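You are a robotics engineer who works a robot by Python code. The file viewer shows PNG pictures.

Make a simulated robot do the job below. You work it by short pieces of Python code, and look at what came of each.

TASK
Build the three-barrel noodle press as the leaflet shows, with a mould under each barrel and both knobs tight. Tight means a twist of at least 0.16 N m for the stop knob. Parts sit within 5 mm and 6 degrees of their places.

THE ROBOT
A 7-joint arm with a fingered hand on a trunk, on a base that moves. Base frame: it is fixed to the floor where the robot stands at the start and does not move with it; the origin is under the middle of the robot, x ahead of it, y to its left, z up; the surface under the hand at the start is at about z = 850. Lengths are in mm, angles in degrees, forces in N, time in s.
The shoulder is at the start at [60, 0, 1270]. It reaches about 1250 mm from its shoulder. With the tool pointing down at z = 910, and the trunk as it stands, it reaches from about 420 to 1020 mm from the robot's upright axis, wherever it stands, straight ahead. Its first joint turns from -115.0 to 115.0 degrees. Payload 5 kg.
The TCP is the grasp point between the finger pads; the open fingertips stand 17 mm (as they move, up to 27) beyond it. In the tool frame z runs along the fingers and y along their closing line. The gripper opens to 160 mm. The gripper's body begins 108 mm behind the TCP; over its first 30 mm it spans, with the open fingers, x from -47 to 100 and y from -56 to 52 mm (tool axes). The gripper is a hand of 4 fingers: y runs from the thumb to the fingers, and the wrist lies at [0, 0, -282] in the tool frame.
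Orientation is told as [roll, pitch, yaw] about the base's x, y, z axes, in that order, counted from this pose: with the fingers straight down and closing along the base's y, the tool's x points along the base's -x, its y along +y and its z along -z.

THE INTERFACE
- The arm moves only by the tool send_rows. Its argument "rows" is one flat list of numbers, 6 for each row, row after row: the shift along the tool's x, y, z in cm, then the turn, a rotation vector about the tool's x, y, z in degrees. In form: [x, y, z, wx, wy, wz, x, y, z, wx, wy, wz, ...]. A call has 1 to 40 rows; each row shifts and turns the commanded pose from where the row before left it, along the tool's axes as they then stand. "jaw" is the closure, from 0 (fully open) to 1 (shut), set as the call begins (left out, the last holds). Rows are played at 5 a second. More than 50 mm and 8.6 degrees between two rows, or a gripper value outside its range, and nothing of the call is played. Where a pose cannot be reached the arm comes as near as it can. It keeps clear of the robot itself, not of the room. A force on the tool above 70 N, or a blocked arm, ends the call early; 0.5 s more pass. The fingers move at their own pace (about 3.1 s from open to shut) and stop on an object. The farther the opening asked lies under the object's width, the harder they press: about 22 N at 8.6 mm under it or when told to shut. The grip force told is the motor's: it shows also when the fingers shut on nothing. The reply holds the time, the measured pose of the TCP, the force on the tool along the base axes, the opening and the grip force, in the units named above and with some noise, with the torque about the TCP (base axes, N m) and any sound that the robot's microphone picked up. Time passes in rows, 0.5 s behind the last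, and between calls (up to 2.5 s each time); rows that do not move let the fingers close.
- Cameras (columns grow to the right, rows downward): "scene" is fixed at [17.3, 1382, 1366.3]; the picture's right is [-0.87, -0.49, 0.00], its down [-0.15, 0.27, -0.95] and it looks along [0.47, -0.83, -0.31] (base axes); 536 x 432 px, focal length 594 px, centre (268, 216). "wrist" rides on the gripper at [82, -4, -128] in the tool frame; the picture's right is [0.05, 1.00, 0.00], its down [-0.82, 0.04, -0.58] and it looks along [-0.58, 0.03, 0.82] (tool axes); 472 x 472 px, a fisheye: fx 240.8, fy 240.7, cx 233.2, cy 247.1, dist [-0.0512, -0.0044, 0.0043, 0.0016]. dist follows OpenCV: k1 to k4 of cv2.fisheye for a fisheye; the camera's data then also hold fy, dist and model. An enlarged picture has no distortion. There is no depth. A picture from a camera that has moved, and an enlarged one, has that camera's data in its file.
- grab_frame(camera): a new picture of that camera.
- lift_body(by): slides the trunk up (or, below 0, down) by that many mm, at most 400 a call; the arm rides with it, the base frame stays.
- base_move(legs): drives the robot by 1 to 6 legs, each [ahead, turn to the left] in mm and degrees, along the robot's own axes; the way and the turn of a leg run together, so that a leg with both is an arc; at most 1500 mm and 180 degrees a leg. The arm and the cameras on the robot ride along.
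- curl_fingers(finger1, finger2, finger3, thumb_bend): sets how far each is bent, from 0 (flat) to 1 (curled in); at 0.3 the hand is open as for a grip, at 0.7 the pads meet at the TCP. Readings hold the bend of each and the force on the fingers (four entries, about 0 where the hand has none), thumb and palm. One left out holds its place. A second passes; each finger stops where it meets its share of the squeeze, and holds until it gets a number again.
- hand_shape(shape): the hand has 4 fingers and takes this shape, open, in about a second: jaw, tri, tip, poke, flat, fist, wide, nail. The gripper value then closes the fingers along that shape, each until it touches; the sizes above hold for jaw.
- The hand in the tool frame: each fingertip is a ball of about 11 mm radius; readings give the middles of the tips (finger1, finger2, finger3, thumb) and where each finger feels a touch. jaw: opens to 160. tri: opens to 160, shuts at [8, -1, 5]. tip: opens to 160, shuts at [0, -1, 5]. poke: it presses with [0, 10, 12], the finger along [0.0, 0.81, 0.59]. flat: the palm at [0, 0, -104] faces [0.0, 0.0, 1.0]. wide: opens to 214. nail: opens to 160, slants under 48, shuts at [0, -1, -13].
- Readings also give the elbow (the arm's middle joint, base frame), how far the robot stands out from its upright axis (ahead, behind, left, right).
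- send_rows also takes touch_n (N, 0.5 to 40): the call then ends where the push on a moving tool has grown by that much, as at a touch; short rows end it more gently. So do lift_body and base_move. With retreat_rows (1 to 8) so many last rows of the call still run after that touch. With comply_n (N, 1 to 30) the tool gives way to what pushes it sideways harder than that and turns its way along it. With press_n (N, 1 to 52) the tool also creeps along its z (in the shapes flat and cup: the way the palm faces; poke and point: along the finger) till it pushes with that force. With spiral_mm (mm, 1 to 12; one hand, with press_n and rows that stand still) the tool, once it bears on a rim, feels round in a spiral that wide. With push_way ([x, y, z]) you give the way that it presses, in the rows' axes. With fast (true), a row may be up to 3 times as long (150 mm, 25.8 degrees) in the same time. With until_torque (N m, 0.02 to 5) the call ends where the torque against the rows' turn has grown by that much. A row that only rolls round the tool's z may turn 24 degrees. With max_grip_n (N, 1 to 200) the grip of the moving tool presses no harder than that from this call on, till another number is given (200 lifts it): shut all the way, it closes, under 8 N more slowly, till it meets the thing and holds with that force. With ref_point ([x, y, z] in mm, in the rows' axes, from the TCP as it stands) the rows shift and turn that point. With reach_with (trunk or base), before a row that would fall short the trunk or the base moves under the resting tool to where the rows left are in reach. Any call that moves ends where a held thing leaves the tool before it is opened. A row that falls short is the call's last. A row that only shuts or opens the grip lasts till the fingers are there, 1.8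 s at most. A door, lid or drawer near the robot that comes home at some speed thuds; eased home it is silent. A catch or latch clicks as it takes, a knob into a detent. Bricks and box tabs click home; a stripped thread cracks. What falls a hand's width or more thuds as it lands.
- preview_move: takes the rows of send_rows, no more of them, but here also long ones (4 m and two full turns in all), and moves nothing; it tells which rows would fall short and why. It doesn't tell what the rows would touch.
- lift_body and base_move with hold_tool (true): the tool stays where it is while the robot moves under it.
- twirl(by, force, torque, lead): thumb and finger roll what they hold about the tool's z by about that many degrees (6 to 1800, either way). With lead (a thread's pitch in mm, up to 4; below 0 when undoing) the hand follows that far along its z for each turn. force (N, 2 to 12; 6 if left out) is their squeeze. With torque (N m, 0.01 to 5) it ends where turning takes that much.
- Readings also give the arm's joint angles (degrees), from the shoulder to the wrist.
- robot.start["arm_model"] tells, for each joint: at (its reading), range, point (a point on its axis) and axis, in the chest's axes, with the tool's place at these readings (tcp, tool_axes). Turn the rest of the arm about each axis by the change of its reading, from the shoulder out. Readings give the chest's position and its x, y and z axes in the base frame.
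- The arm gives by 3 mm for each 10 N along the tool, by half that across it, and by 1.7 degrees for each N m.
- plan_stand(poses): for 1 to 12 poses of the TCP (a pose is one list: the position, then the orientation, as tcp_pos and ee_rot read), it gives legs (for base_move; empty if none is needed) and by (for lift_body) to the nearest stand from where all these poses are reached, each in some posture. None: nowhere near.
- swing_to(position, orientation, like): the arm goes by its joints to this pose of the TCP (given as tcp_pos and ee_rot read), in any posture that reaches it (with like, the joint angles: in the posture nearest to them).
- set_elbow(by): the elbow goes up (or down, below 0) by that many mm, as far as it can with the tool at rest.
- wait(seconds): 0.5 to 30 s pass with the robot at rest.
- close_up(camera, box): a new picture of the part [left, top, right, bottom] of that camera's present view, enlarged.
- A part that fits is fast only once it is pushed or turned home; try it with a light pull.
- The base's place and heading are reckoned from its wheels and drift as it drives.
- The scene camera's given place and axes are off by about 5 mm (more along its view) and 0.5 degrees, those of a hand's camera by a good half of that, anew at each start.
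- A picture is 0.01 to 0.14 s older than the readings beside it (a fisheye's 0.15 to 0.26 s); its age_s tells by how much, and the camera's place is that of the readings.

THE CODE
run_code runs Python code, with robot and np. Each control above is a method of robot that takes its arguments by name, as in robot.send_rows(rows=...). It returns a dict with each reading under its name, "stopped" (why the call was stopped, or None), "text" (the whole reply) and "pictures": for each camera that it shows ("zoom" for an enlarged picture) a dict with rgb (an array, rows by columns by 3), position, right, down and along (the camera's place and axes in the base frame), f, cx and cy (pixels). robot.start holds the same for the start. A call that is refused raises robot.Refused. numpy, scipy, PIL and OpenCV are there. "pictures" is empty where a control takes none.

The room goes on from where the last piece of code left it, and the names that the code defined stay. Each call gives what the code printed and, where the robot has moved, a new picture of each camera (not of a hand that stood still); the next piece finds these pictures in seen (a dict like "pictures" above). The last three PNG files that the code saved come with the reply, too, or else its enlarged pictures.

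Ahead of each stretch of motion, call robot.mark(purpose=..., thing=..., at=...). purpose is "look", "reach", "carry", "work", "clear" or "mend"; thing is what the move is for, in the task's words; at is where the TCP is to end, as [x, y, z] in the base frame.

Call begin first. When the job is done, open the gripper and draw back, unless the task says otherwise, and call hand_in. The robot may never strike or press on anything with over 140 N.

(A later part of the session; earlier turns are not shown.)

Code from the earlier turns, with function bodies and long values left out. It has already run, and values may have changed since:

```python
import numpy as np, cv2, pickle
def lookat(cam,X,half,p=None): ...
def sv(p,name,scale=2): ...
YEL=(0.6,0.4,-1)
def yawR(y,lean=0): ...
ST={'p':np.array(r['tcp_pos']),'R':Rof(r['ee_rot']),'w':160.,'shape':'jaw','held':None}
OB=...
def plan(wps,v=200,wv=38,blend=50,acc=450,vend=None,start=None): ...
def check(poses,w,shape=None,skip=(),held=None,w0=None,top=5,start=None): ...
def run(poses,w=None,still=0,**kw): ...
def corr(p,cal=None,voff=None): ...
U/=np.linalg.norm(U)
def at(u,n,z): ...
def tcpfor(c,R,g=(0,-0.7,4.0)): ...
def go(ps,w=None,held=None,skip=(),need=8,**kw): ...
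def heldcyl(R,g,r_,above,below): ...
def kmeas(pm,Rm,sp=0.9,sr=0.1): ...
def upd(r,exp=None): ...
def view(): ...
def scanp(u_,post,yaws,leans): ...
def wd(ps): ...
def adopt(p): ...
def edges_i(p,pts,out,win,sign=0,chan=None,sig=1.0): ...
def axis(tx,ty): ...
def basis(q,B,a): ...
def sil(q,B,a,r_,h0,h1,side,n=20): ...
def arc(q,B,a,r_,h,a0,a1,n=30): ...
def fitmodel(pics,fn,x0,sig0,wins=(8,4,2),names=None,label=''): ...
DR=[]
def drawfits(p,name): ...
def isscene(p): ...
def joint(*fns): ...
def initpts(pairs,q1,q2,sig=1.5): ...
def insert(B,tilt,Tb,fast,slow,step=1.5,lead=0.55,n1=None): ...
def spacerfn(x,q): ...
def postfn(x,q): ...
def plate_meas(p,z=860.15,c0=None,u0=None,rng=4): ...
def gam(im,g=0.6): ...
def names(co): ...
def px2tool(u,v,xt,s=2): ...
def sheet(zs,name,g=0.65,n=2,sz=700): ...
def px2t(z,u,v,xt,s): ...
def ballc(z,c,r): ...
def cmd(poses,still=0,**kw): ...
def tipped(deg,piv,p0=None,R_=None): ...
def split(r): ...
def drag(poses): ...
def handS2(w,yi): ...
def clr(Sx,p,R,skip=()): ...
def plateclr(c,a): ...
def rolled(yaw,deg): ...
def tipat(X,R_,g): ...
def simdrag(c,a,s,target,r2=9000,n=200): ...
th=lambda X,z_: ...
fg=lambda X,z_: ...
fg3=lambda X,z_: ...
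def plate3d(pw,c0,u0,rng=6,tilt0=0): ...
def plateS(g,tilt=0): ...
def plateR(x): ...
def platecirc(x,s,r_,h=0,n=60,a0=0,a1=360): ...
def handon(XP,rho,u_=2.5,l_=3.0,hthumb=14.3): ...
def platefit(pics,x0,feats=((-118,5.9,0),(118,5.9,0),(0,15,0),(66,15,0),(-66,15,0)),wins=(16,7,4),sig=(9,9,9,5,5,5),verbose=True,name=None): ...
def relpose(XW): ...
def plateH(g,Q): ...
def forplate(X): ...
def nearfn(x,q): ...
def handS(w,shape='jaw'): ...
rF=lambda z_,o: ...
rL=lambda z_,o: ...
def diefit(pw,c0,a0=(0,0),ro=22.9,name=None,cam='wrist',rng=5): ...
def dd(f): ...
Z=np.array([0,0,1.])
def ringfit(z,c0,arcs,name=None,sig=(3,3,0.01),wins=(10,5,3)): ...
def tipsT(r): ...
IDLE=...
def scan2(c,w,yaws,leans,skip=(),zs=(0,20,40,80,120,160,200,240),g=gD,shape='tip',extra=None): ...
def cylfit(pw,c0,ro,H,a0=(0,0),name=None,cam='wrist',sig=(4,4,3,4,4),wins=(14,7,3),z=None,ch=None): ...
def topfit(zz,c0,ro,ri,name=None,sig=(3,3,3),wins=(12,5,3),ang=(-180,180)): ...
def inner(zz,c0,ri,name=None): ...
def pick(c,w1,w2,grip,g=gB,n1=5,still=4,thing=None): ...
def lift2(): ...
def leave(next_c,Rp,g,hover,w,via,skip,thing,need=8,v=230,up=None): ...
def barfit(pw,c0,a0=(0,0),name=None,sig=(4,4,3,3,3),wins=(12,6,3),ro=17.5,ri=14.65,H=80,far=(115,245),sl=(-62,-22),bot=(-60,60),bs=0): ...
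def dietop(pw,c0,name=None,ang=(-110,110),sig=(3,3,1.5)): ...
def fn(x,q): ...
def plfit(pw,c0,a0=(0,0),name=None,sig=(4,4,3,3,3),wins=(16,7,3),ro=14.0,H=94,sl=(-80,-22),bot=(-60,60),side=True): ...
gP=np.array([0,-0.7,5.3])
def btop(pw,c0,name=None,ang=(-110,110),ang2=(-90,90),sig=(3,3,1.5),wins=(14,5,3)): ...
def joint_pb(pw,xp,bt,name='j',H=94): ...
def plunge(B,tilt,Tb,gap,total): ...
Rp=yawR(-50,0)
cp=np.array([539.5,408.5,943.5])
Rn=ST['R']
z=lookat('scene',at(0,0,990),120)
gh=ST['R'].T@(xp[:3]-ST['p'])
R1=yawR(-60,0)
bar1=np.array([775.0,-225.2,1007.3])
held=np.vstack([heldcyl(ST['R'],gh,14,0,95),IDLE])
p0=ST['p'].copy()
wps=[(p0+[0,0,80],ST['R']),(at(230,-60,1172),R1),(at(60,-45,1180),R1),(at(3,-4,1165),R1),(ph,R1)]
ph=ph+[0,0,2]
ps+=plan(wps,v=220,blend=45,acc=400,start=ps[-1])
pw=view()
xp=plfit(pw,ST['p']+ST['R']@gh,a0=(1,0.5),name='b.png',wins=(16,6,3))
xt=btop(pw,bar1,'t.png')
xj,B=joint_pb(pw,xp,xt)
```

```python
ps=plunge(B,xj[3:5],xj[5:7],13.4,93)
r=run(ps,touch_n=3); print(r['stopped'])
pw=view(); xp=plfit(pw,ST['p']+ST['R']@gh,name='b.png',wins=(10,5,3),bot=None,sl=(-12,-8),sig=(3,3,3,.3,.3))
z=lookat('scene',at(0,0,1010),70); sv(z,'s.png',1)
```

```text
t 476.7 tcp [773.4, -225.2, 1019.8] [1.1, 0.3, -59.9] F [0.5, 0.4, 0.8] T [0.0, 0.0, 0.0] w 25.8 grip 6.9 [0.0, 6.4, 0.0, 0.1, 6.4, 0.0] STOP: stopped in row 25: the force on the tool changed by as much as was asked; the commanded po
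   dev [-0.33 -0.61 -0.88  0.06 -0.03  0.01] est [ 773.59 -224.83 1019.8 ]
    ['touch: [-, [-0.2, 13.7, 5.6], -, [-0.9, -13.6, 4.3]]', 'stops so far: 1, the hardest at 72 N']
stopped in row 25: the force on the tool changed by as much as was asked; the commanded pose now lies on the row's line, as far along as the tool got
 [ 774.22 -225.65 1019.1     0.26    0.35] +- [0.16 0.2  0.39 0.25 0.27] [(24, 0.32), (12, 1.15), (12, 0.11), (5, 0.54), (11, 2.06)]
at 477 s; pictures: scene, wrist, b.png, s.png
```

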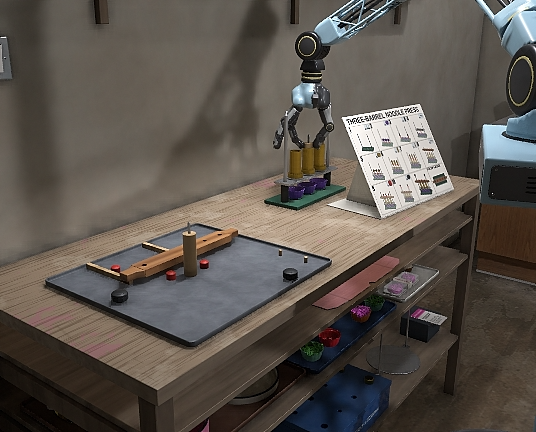

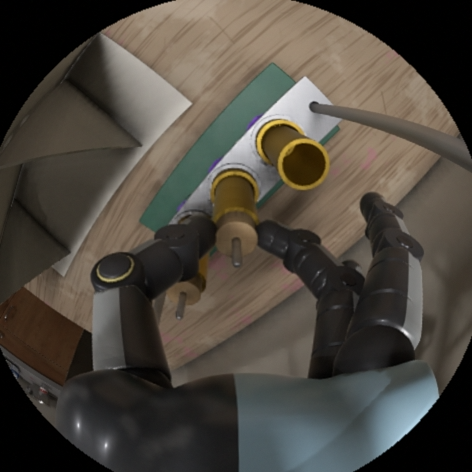

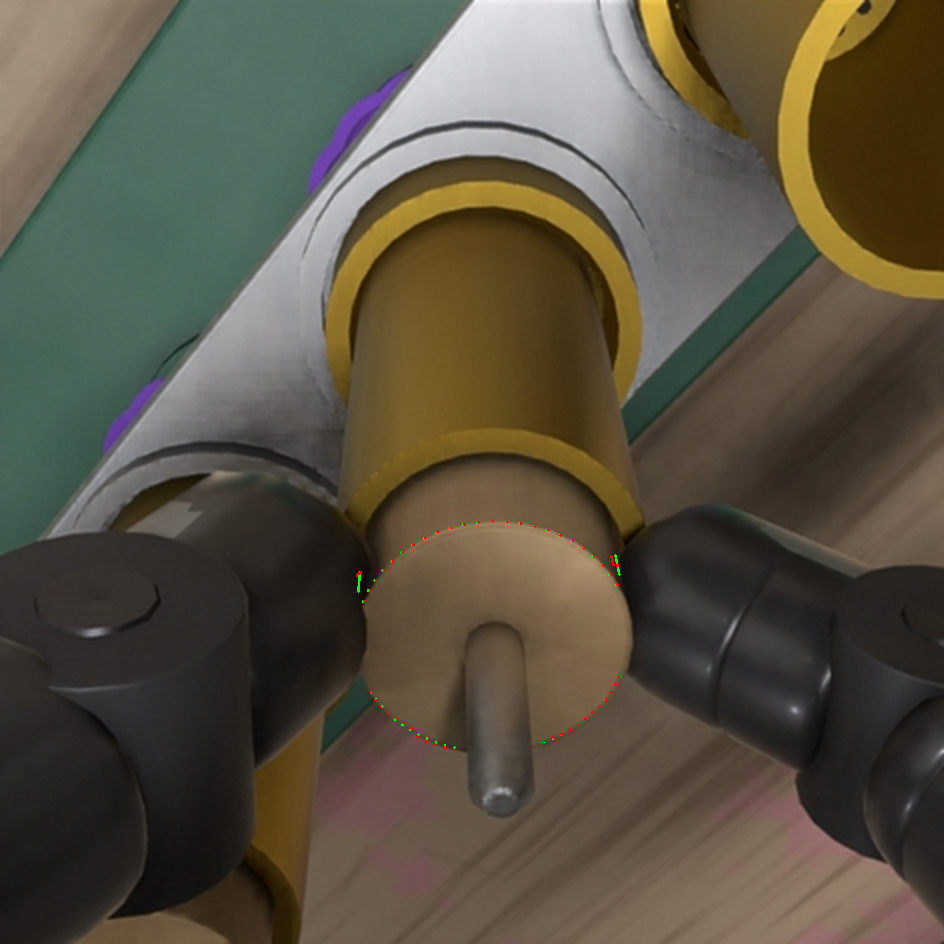

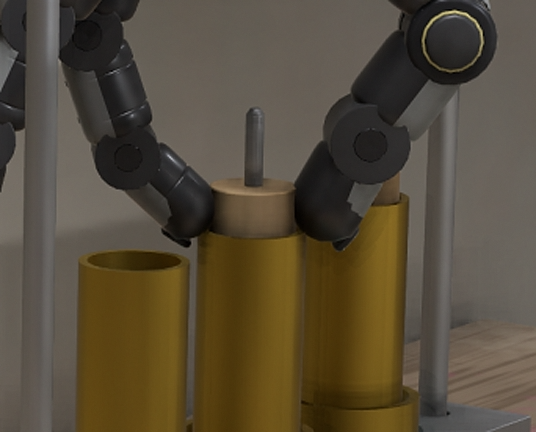

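```python
OB['P1']=(774.6,-225.4,14,1008,1021); OB['P1p']=(774.6,-225.4,3,1021,1046)
scan2(at(66,0,1015),38,[-110,-100,-90,-80,-70,-60,-50],[-8,-12,-16,-20],skip=('floor','B0'),zs=(0,10,20,30,40,60,80,100,120,160,200))
scan2(at(66,0,1015),38,[45,50,55,60],[8,10],skip=('floor','B0'),zs=(0,10,20,30,40,60,80,100,120,160,200))
```

```text
lean -8 -110:12postN/37B1  -100:13postN/42B1  -90:12postN/39B1  -80:13postN/34B1  -70:12postN/29B1  -60:6postN/24B1  -50:2postN/19B1
lean -12 -110:17postN/37B1  -100:17postN/42B1  -90:17postN/39B1  -80:18postN/34B1  -70:20postN/29B1  -60:15postN/23P1  -50:10postN/18P1
lean -16 -110:22postN/37B1  -100:23postN/42B1  -90:22postN/39B1  -80:22postN/33P1  -70:24postN/27P1  -60:22P1/23postN  -50:16P1p/17P1
lean -20 -110:27postN/37B1  -100:28postN/42B1  -90:28postN/38P1  -80:28postN/32P1  -70:25P1/28B1  -60:20P1/22P1p  -50:13P1p/15P1
lean 8 45:7postN/23B1  50:9postN/26B1  55:12postN/24leaf  60:13postN/16leaf
lean 10 45:11postN/23B1  50:13postN/26B1  55:16postN/22leaf  60:15leaf/17postN
at 477 s; pictures: none, as the robot has not moved
```

```python
Rp=yawR(-80,-14); cp=np.array([725.8,445.2,943.5])
scan2(cp,40,[-80],[-14],skip=('floor','pC','pCp'),zs=(0,20,40,80))
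p0=ST['p'].copy(); Rn=ST['R']
r=leave(cp,Rp,gP,30,40,[(p0+[0,0,70],Rn),(at(10,-20,1172),Rn),(at(200,-35,1172),yawR(-68,-5))],('B1','P1'),'plunger')
pw=view()
xp=plfit(pw,cp+[0,0,4.7],name='b.png',wins=(22,8,3))
z=lookat('scene',at(0,0,990),120); sv(z,'s.png',1)
```

```text
lean -14 -80:44bar/65c1
24 rows; clearance [('P1p', (11.6, 0)), ('pCp', (16.8, 23)), ('pC', (19.2, 23)), ('B0', (23.3, 1)), ('postN', (24.3, 8))]
wrist high: max z 1454, max n 789
t 483.7 tcp [728.1, 444.5, 977.4] [-0.1, 14.0, -80.2] F [-0.21, 0.13, -0.15] T [-0.02, -0.04, 0.03] w 41.0 grip 0.0 [0.0, 0.0, 0.0, 0.0, 0.0, 0.0] 
   dev [ 1.39  0.44 -1.24 -0.02  0.1  -0.18] est [727.74 444.28 977.84]
    ['stops so far: 1, the hardest at 72 N']
 [725.41 444.08 948.46  -0.2    0.32] +- [0.07 0.15 0.48 0.08 0.08] [(16, 0.31), (12, 0.14), (12, 2.18), (20, 0.34), (20, 0.3), (24, 0.13)]
at 484 s; pictures: scene, wrist, b.png, s.png
```

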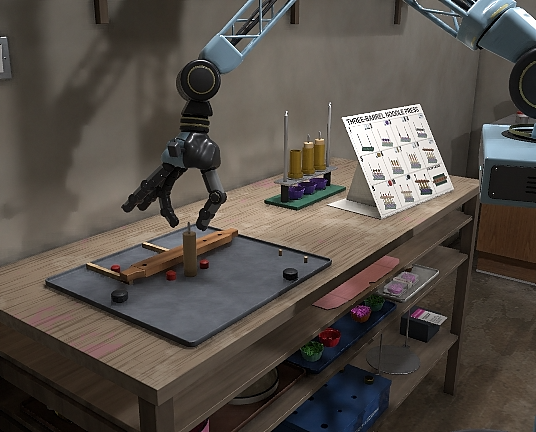

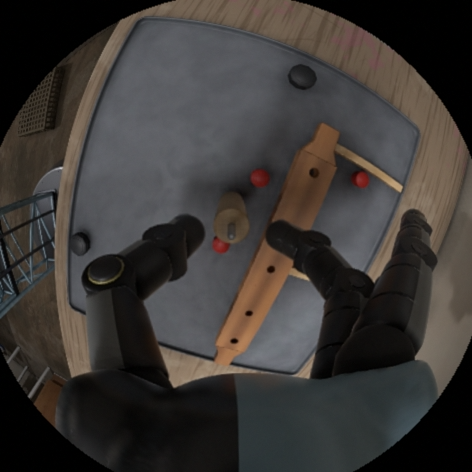

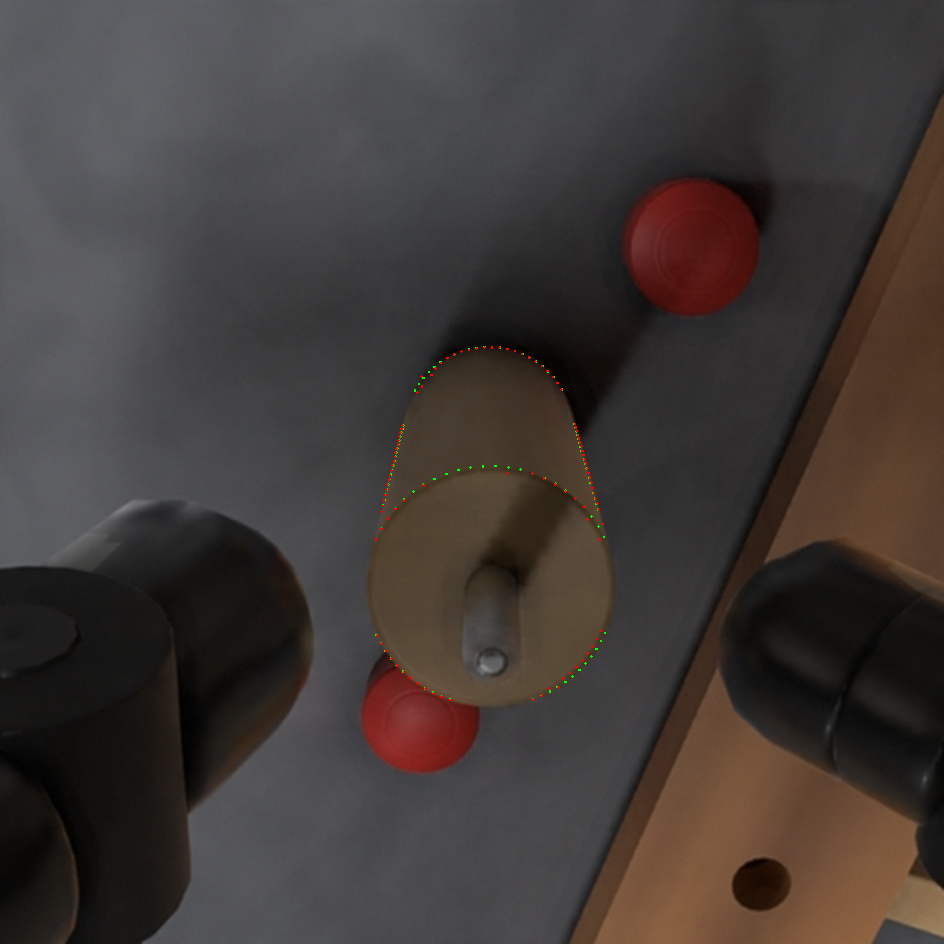

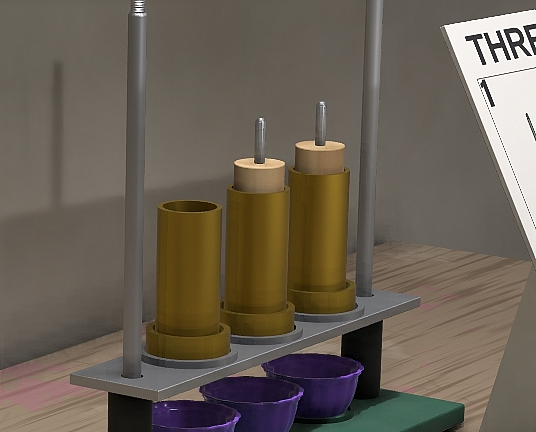

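```python
KEEP={}
for nm,c,h in(('H4',[801,503.6,882],45),('H2',[784.5,387,882],40),('H1',[775.3,321.6,882],40),('H0',[768,270.3,882],45),('c1',[749,483.5,865],22),('c2',[723.5,399,865],22),('c3',[869,515.5,865],22),('k2',[770,614,865],28),('k1',[534,357,865],28)):
    KEEP[nm]=lookat('wrist',c,h,pw)
KEEP['pw']=pw
sheet([KEEP[k] for k in('H4','H2','H0','k2')],'k.png')
r=pick([xp[0],xp[1],xp[2]-4.8],40,18,7,g=gP)
pw=view(); xp=plfit(pw,xp[:3],name='b.png',wins=(10,5,3))
gh=ST['R'].T@(xp[:3]-ST['p']); print(gh)
OB.pop('pC',None);OB.pop('pCp',None)
R1=yawR(-80,-14)
bar0=np.array([783.2,-160.6,1007.0])
ph=tcpfor(bar0+[0,0,13+94],R1,gh)
held=np.vstack([heldcyl(ST['R'],gh,14,0,95),IDLE])
p0=ST['p'].copy()
wps=[(p0+[0,0,80],ST['R']),(at(230,-45,1178),R1),(at(85,-45,1188),R1),(at(58,-4,1165),R1),(ph,R1)]
ps=lift2(); ps+=plan(wps,v=210,blend=35,acc=400,start=ps[-1])
m=check(ps[2:],25,held=held,skip=('floor',),top=8,start=ps[1])
```

```text
d [ -1.89  -1.42 -28.82]
5 rows; clearance [('pC', (5.7, 4)), ('pCp', (15.5, 0)), ('bar', (49.3, 4)), ('c1', (65.1, 4))]
t 485.1 tcp [725.4, 443.2, 950.1] [-0.2, 14.0, -80.2] F [-1.0, 0.6, 0.1] T [-0.03, -0.02, 0.0] w 41.0 grip 0.0 [0.1, 0.0, 0.0, 0.0, 0.0, 0.0] 
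   dev [-0.92  0.26  1.3  -0.05  0.17 -0.03] est [726.04 443.01 949.19]
    ['stops so far: 1, the hardest at 72 N']
t 487.0 tcp [725.6, 443.3, 950.0] [-0.2, 14.0, -80.2] F [0.05, 0.0, -0.1] T [-0.01, 0.04, 0.0] w 24.7 grip 7.1 [0.0, 5.8, 0.0, 0.1, 5.9, 0.0] 
   dev [-0.44  0.29  0.81 -0.04  0.13 -0.03] est [726.02 443.02 949.22]
    ['touch: [-, [-1.6, 12.2, 5.9], -, [0.5, -15.3, 4.2]]', 'stops so far: 1, the hardest at 72 N']
[[29.4, 98.9, 2.4], [-0.6, 20.4, 6.1], [-30.4, 99.5, 2.7], [-0.3, -25.3, 3.6]]
 [724.57 443.69 947.82  -0.56   0.07] +- [0.06 0.11 0.34 0.07 0.07] [(22, 0.22), (12, 0.19), (12, 0.1), (20, 0.47), (20, 0.27), (24, 0.16)]
[-0.01 -1.03  1.41]
21 rows; clearance [('B0', (10.0, 20)), ('c2', (20.5, 0)), ('c1', (22.7, 0)), ('postN', (27.1, 16)), ('bar', (29.4, 1)), ('B1', (35.6, 20)), ('P1', (36.5, 19)), ('P1p', (44.1, 18))]
at 487 s; pictures: scene, wrist, k.png, b.png
```

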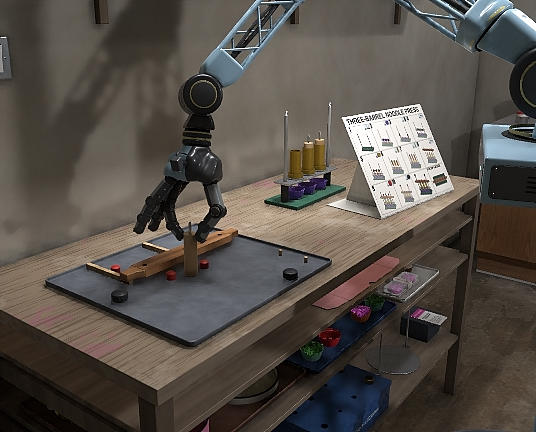

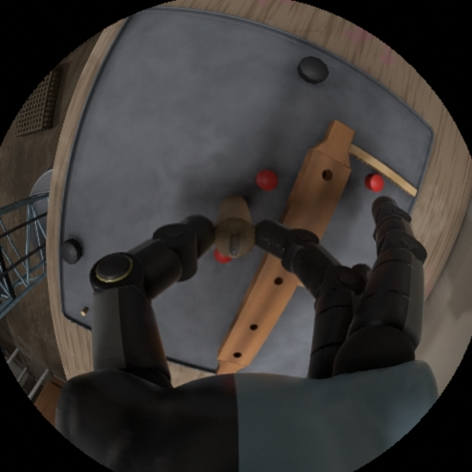

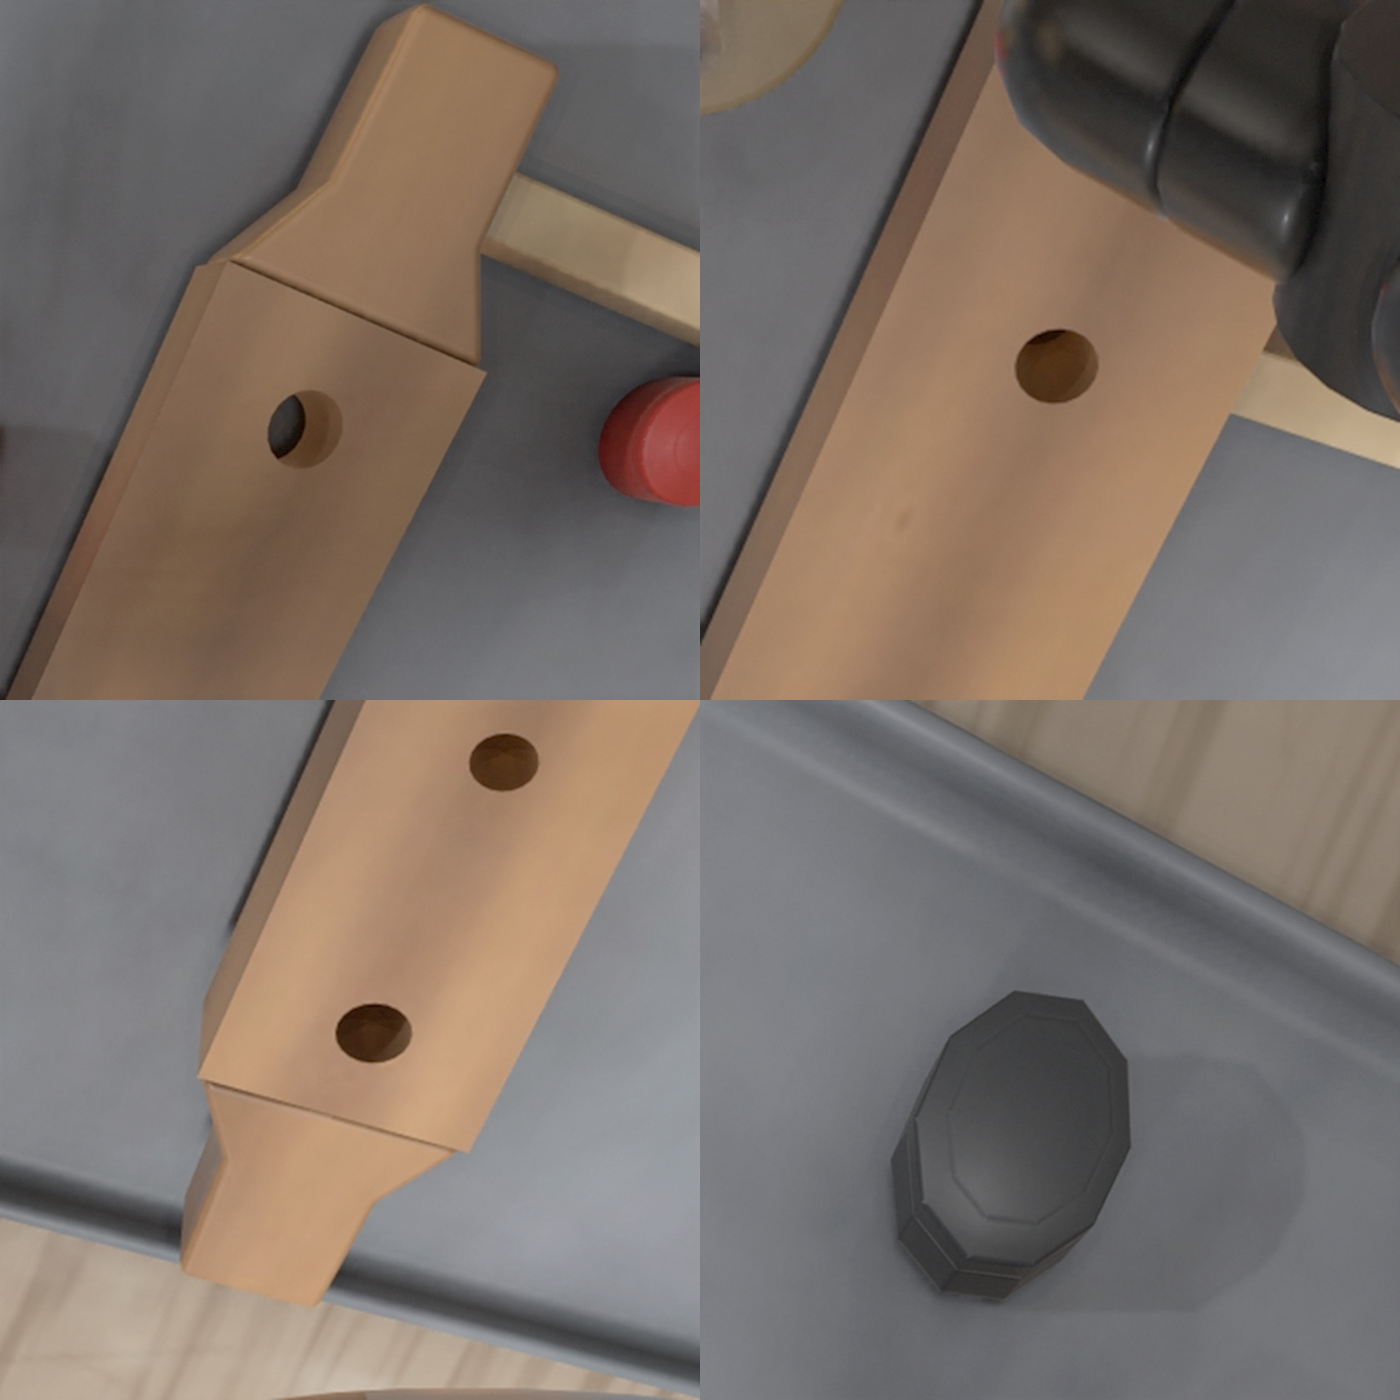

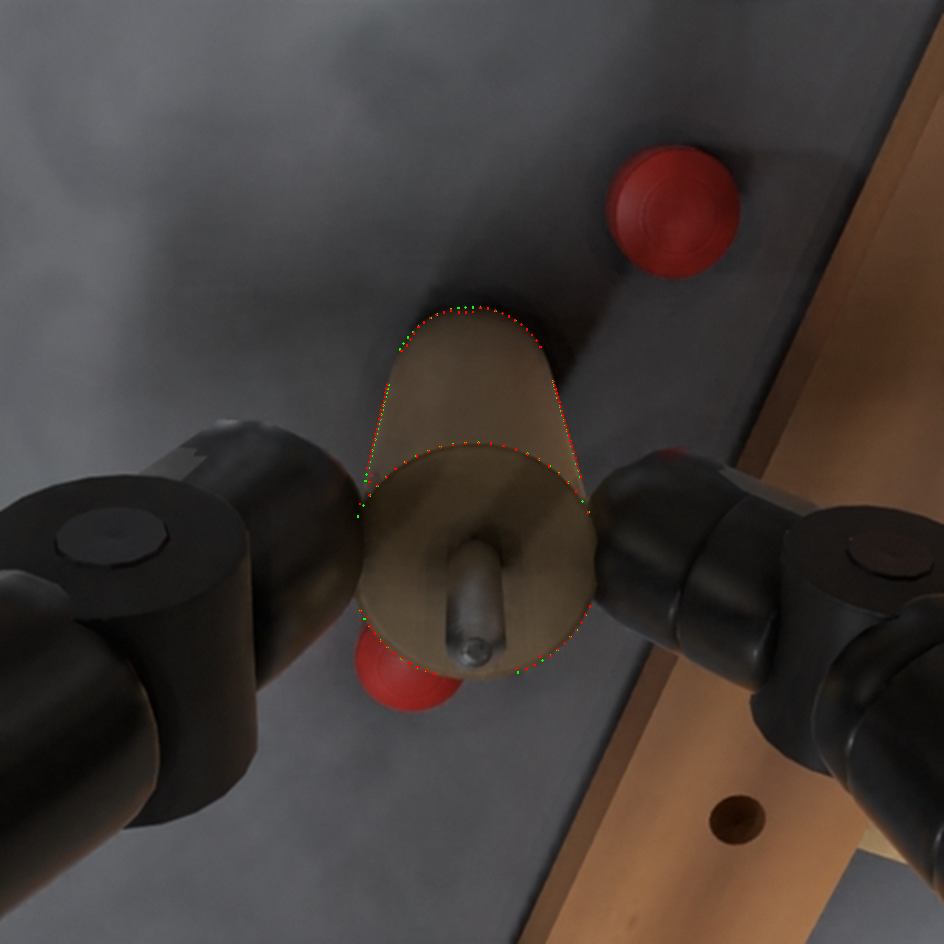

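```python
robot.mark(purpose='carry',thing='plunger',at=(ph-[0,0,93]).tolist())
r=go(ps,held=held,need=-2,still=6)
pw=view()
xp=plfit(pw,ST['p']+ST['R']@gh,a0=(-.5,0),name='b.png',wins=(16,6,3)); print(ST['R'].T@(xp[:3]-ST['p']))
xt=btop(pw,bar0,'t.png',ang=(-100,100),ang2=(-60,60))
```

```text
23 rows; clearance [('B0', (10.0, 22)), ('c2', (20.5, 0)), ('c1', (22.7, 0)), ('postN', (27.1, 18)), ('bar', (29.4, 3))]
wrist high: max z 1460, max n 819
t 492.9 tcp [784.4, -160.2, 1117.8] [-0.1, 14.1, -80.2] F [0.1, -0.01, -0.58] T [0.02, 0.01, 0.01] w 24.6 grip 7.1 [0.0, 5.6, 0.1, 0.0, 5.6, 0.0] 
   dev [ 0.13  0.55  2.43  0.08  0.11 -0.18] est [ 784.26 -160.48 1116.58]
    ['touch: [-, [-1.0, 13.2, 5.7], -, [0.5, -14.6, 4.9]]', 'stops so far: 1, the hardest at 72 N']
 [ 782.6  -160.4  1115.08   -0.36   -1.32] +- [0.06 0.12 0.36 0.08 0.08] [(24, 0.31), (12, 0.22), (12, 0.4), (15, 0.16), (18, 1.34), (24, 0.33)]
[-0.06 -0.98  1.48]
 [ 784.23 -160.92 1005.83] +- [0.03 0.07 0.54] [(48, 0.33), (40, 0.28)]
at 493 s; pictures: scene, wrist, b.png, t.png
```

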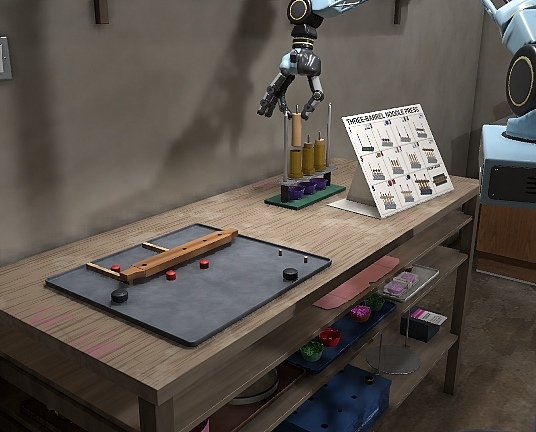

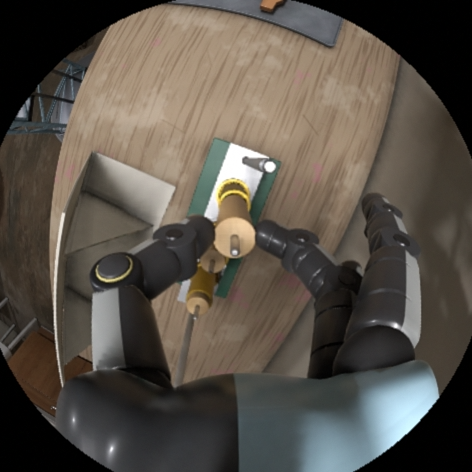

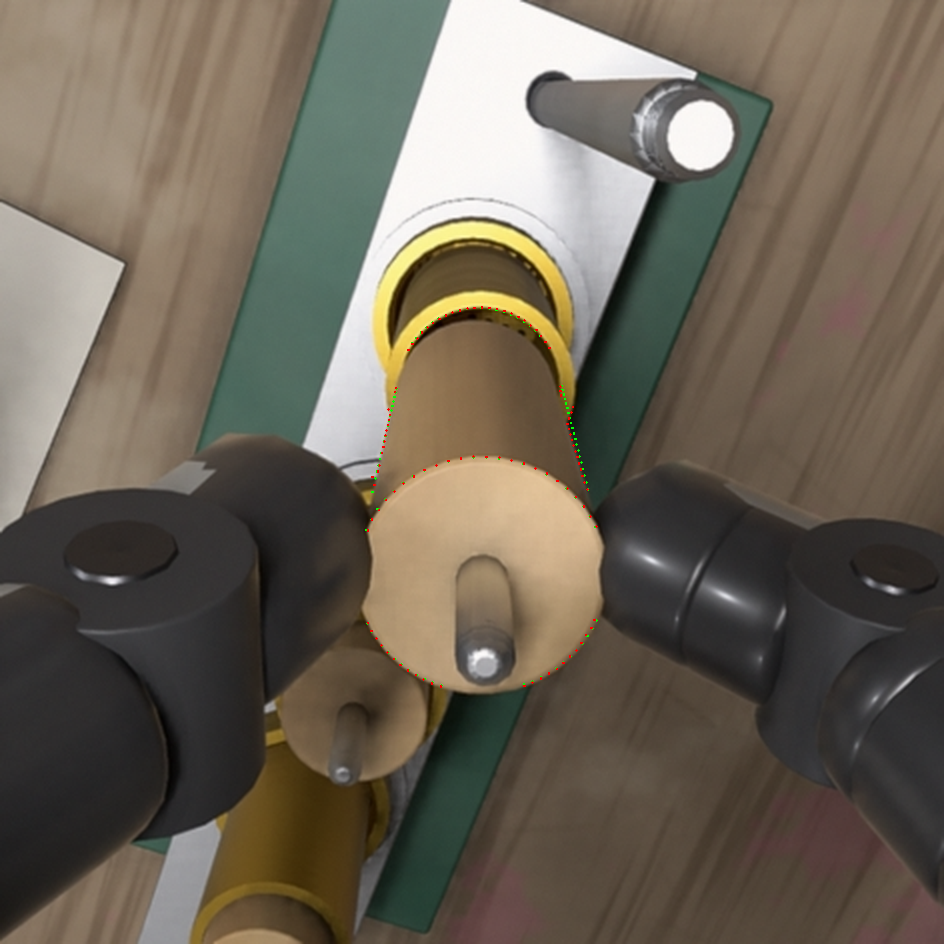

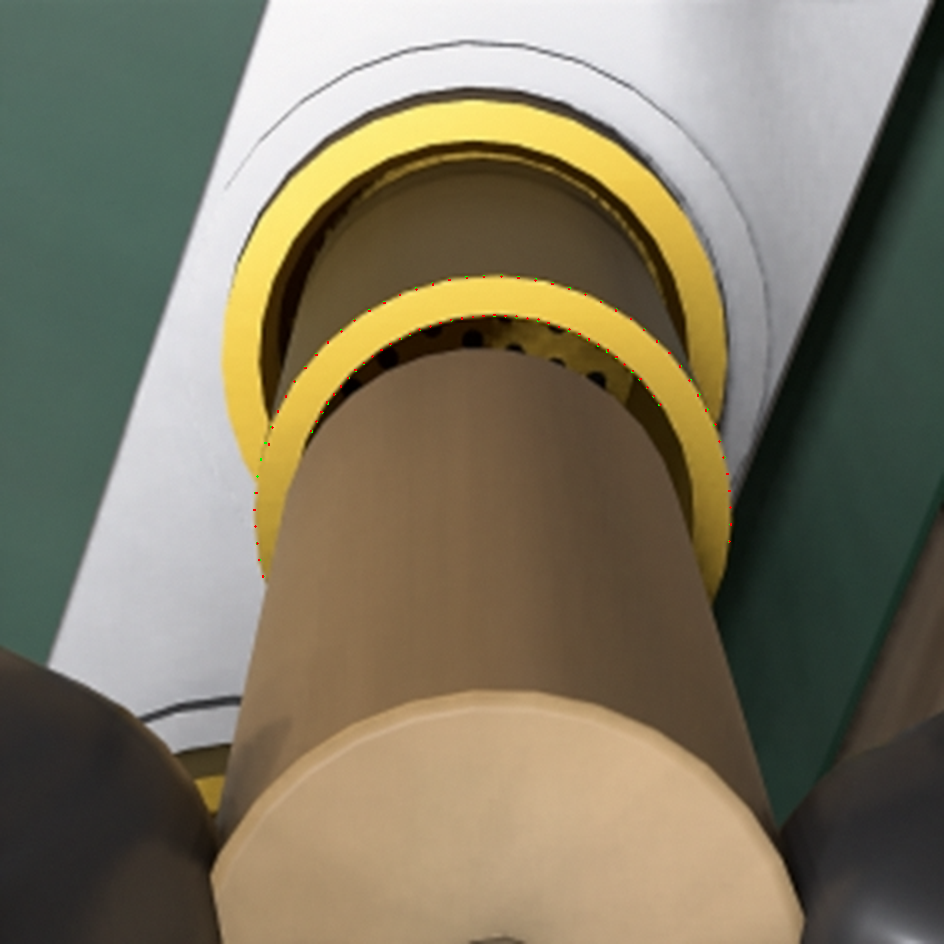

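```python
xp=plfit(pw,xp[:3],a0=(-.3,0.1),name='b.png',wins=(3.5,3,2.5),sl=(-55,-22))
import functools
def joint_pb2(pw,xp,bt,name='j',H=94):
    zs_=lookat('scene',np.array(bt)+[0,0,12],42)
    z1=lookat('wrist',xp[:3]-[0,0,28],56,pw); z2=lookat('wrist',bt,32,pw)
    qs=corr(zs_); e1=np.array(qs['right']);e2=np.array(qs['down']); ps_=np.array(qs['position'])
    def fn(x,q):
        a=axis(x[3],x[4]);P=x[:3];Bt=x[5:8]
        if np.linalg.norm(np.array(q['position'])-ps_)<50:
            o=x[8]*e1+x[9]*e2; P=P+o;Bt=Bt+o
            return [(arc(q,P,a,14,-H,-60,60,24),0,None),(sil(q,P,a,14,-H+3,-H+22,1),0,None),(sil(q,P,a,14,-H+3,-H+22,-1),0,None),
                    (arc(q,Bt,Z,17.5,0,115,245,24),-1,YEL),(sil(q,Bt,Z,17.5,-25,-3,1),0,None),(sil(q,Bt,Z,17.5,-25,-3,-1),0,None)]
        if abs(q['f']-corr(z1)['f'])<1e-6 and np.allclose(q['along'],corr(z1)['along']):
            return [(arc(q,P,a,14,0,-65,65,24),0,None),(arc(q,P,a,14,0,112,160,12),0,None),(arc(q,P,a,14,0,-160,-112,12),0,None),(sil(q,P,a,14,-55,-22,1),0,None),(sil(q,P,a,14,-55,-22,-1),0,None)]
        return [(arc(q,Bt,Z,17.5,0,-100,100,50),-1,YEL),(arc(q,Bt,Z,14.65,0,-60,60,40),1,YEL),(arc(q,P,a,14,-H,-35,55,30),0,None)]
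    DR.clear(); x_=fitmodel([z1,z2,zs_],fn,[*xp,*bt,0,0],(3,3,3,2,2,3,3,3,3,3),wins=(6,4,3))
    drawfits(zs_,name+'.png'); drawfits(z2,'t.png')
    B=x_[:3]-H*axis(*x_[3:5]); print('plunger bottom',B,'barrel',x_[5:8],'need',x_[5:8]-B)
    return x_,B
xj,B=joint_pb2(pw,xp,xt)
```

```text
[ 782.7  -160.45 1114.82   -0.26    0.01] +- [0.06 0.11 0.32 0.09 0.07] [(24, 0.14), (12, 0.15), (12, 0.52), (20, 0.1), (20, 0.25), (21, 0.24)]
 [ 782.75 -160.41 1114.99   -0.21    0.02  784.22 -160.92 1005.85    0.24   -1.4 ] +- [0.05 0.1  0.28 0.04 0.04 0.03 0.04 0.28 0.04 0.26] [(24, 0.12), (12, 0.2), (12, 0.45), (20, 0.2), (20, 0.33), (48, 0.3), (40, 0.28), (28, 0.18), (23, 0.58), (20, 0.25), (20, 0.23), (24, 0.27), (20, 0.34), (20, 0.29)]
plunger bottom [ 783.09 -160.44 1020.99] barrel [ 784.22 -160.92 1005.85] need [  1.13  -0.47 -15.14]
at 493 s; pictures: b.png, j.png, t.png
```

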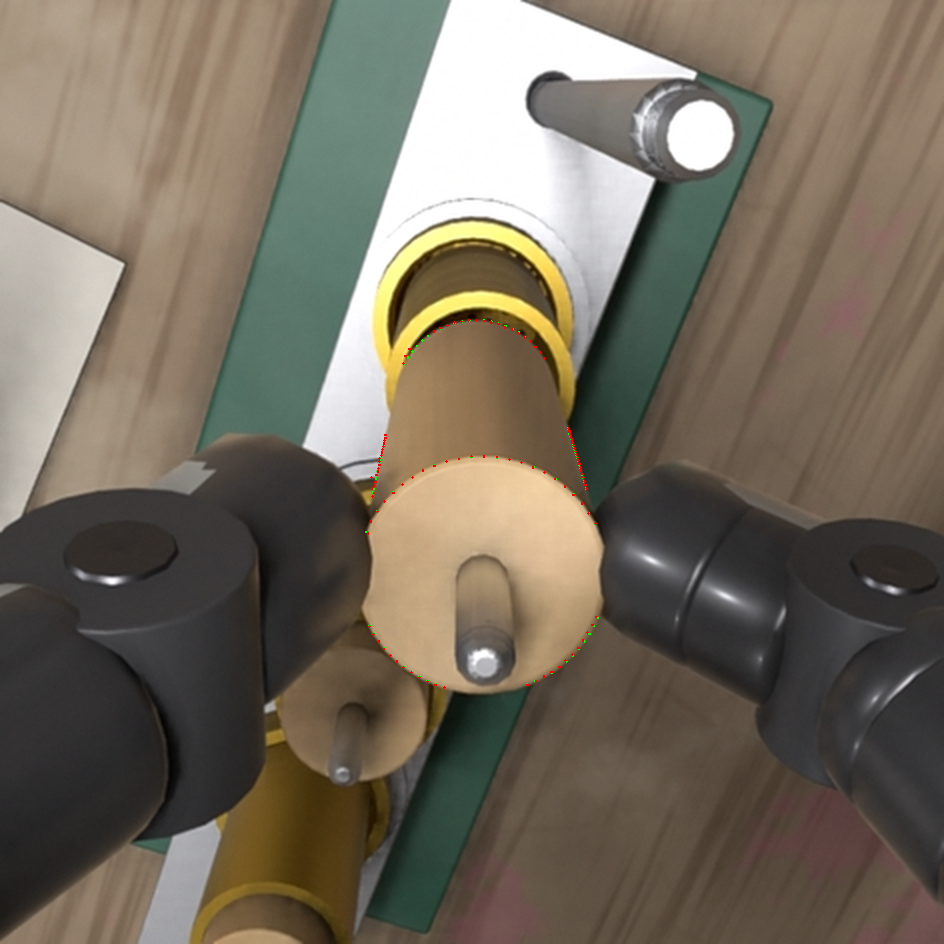

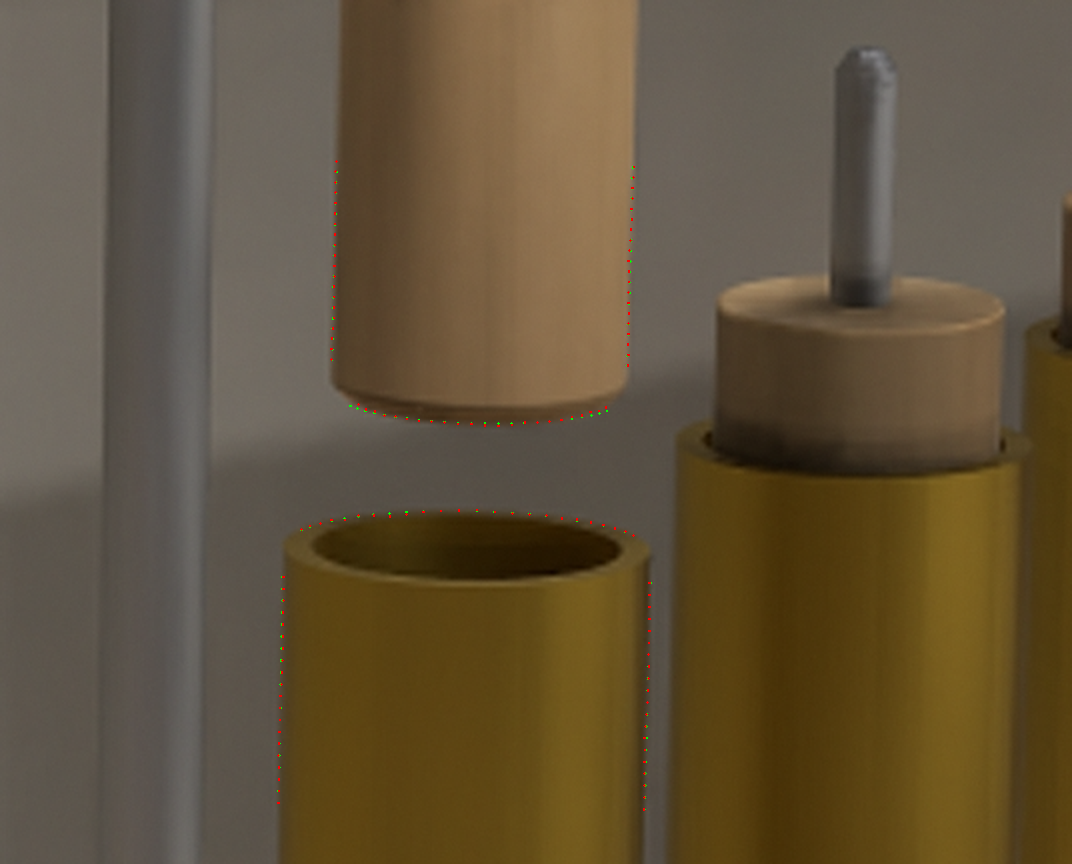

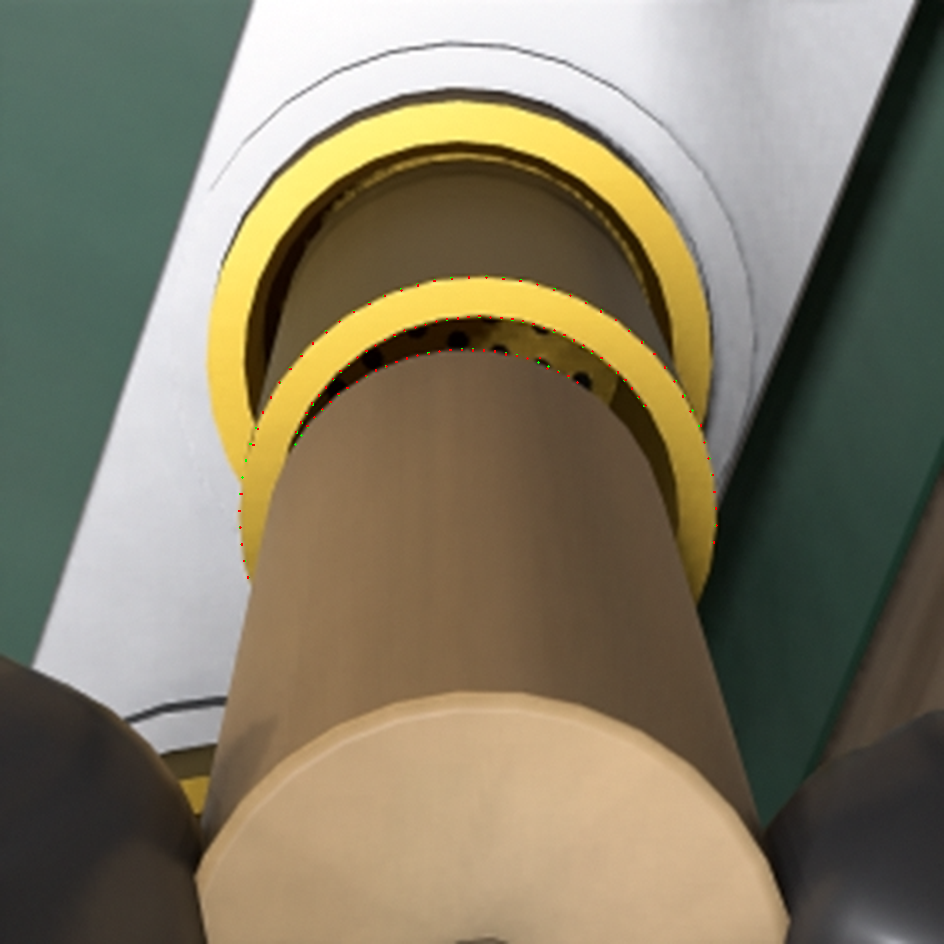

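```python
KEEP['post_hi']=lookat('wrist',[791,-110,1125],14,pw)
KEEP['pin1_hi']=lookat('wrist',[775,-225.5,1035],22,pw)
KEEP['pin2_hi']=lookat('wrist',[767,-290.5,1035],22,pw)
KEEP['postF_hi']=lookat('wrist',[760,-343.5,1120],25,pw)
KEEP['pwh']=pw; KEEP['bar0']=xj[5:8].copy()
ps=plunge(B,xj[3:5],xj[5:7],15.1,94.3)
check(ps,25,held=IDLE,skip=('floor',),top=4)
r=run(ps,touch_n=3); print(r['stopped'])
pw=view(); xp=plfit(pw,ST['p']+ST['R']@gh,name='b.png',wins=(10,5,3),bot=None,sl=(-12,-8),sig=(3,3,3,.3,.3))
z=lookat('scene',at(66,0,1010),70); sv(z,'s.png',1)
sheet([KEEP[k] for k in('post_hi','pin1_hi','pin2_hi','postF_hi')],'k.png',g=1)
```

```text
25 rows; clearance [('B0', (-0.1, 24)), ('postN', (21.5, 24)), ('B1', (34.6, 24)), ('P1', (34.9, 24))]
t 498.3 tcp [785.7, -160.7, 1021.6] [-0.1, 14.1, -80.2] F [-0.5, 0.8, 0.9] T [-0.02, 0.0, 0.02] w 24.6 grip 6.7 [0.1, 5.7, 0.0, 0.0, 5.7, 0.0] 
   dev [ 0.61  0.33 -0.62  0.05 -0.15 -0.06] est [ 785.34 -160.9  1022.  ]
    ['touch: [-, [-0.9, 12.8, 6.2], -, [-0.1, -14.9, 4.6]]', 'stops so far: 1, the hardest at 72 N']
None
 [ 784.88 -161.22 1019.27   -0.13    0.53] +- [0.07 0.13 0.38 0.27 0.28] [(24, 0.75), (12, 0.59), (12, 0.16), (20, 0.75), (20, 0.94)]
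at 498 s; pictures: scene, wrist, b.png, s.png, k.png
```

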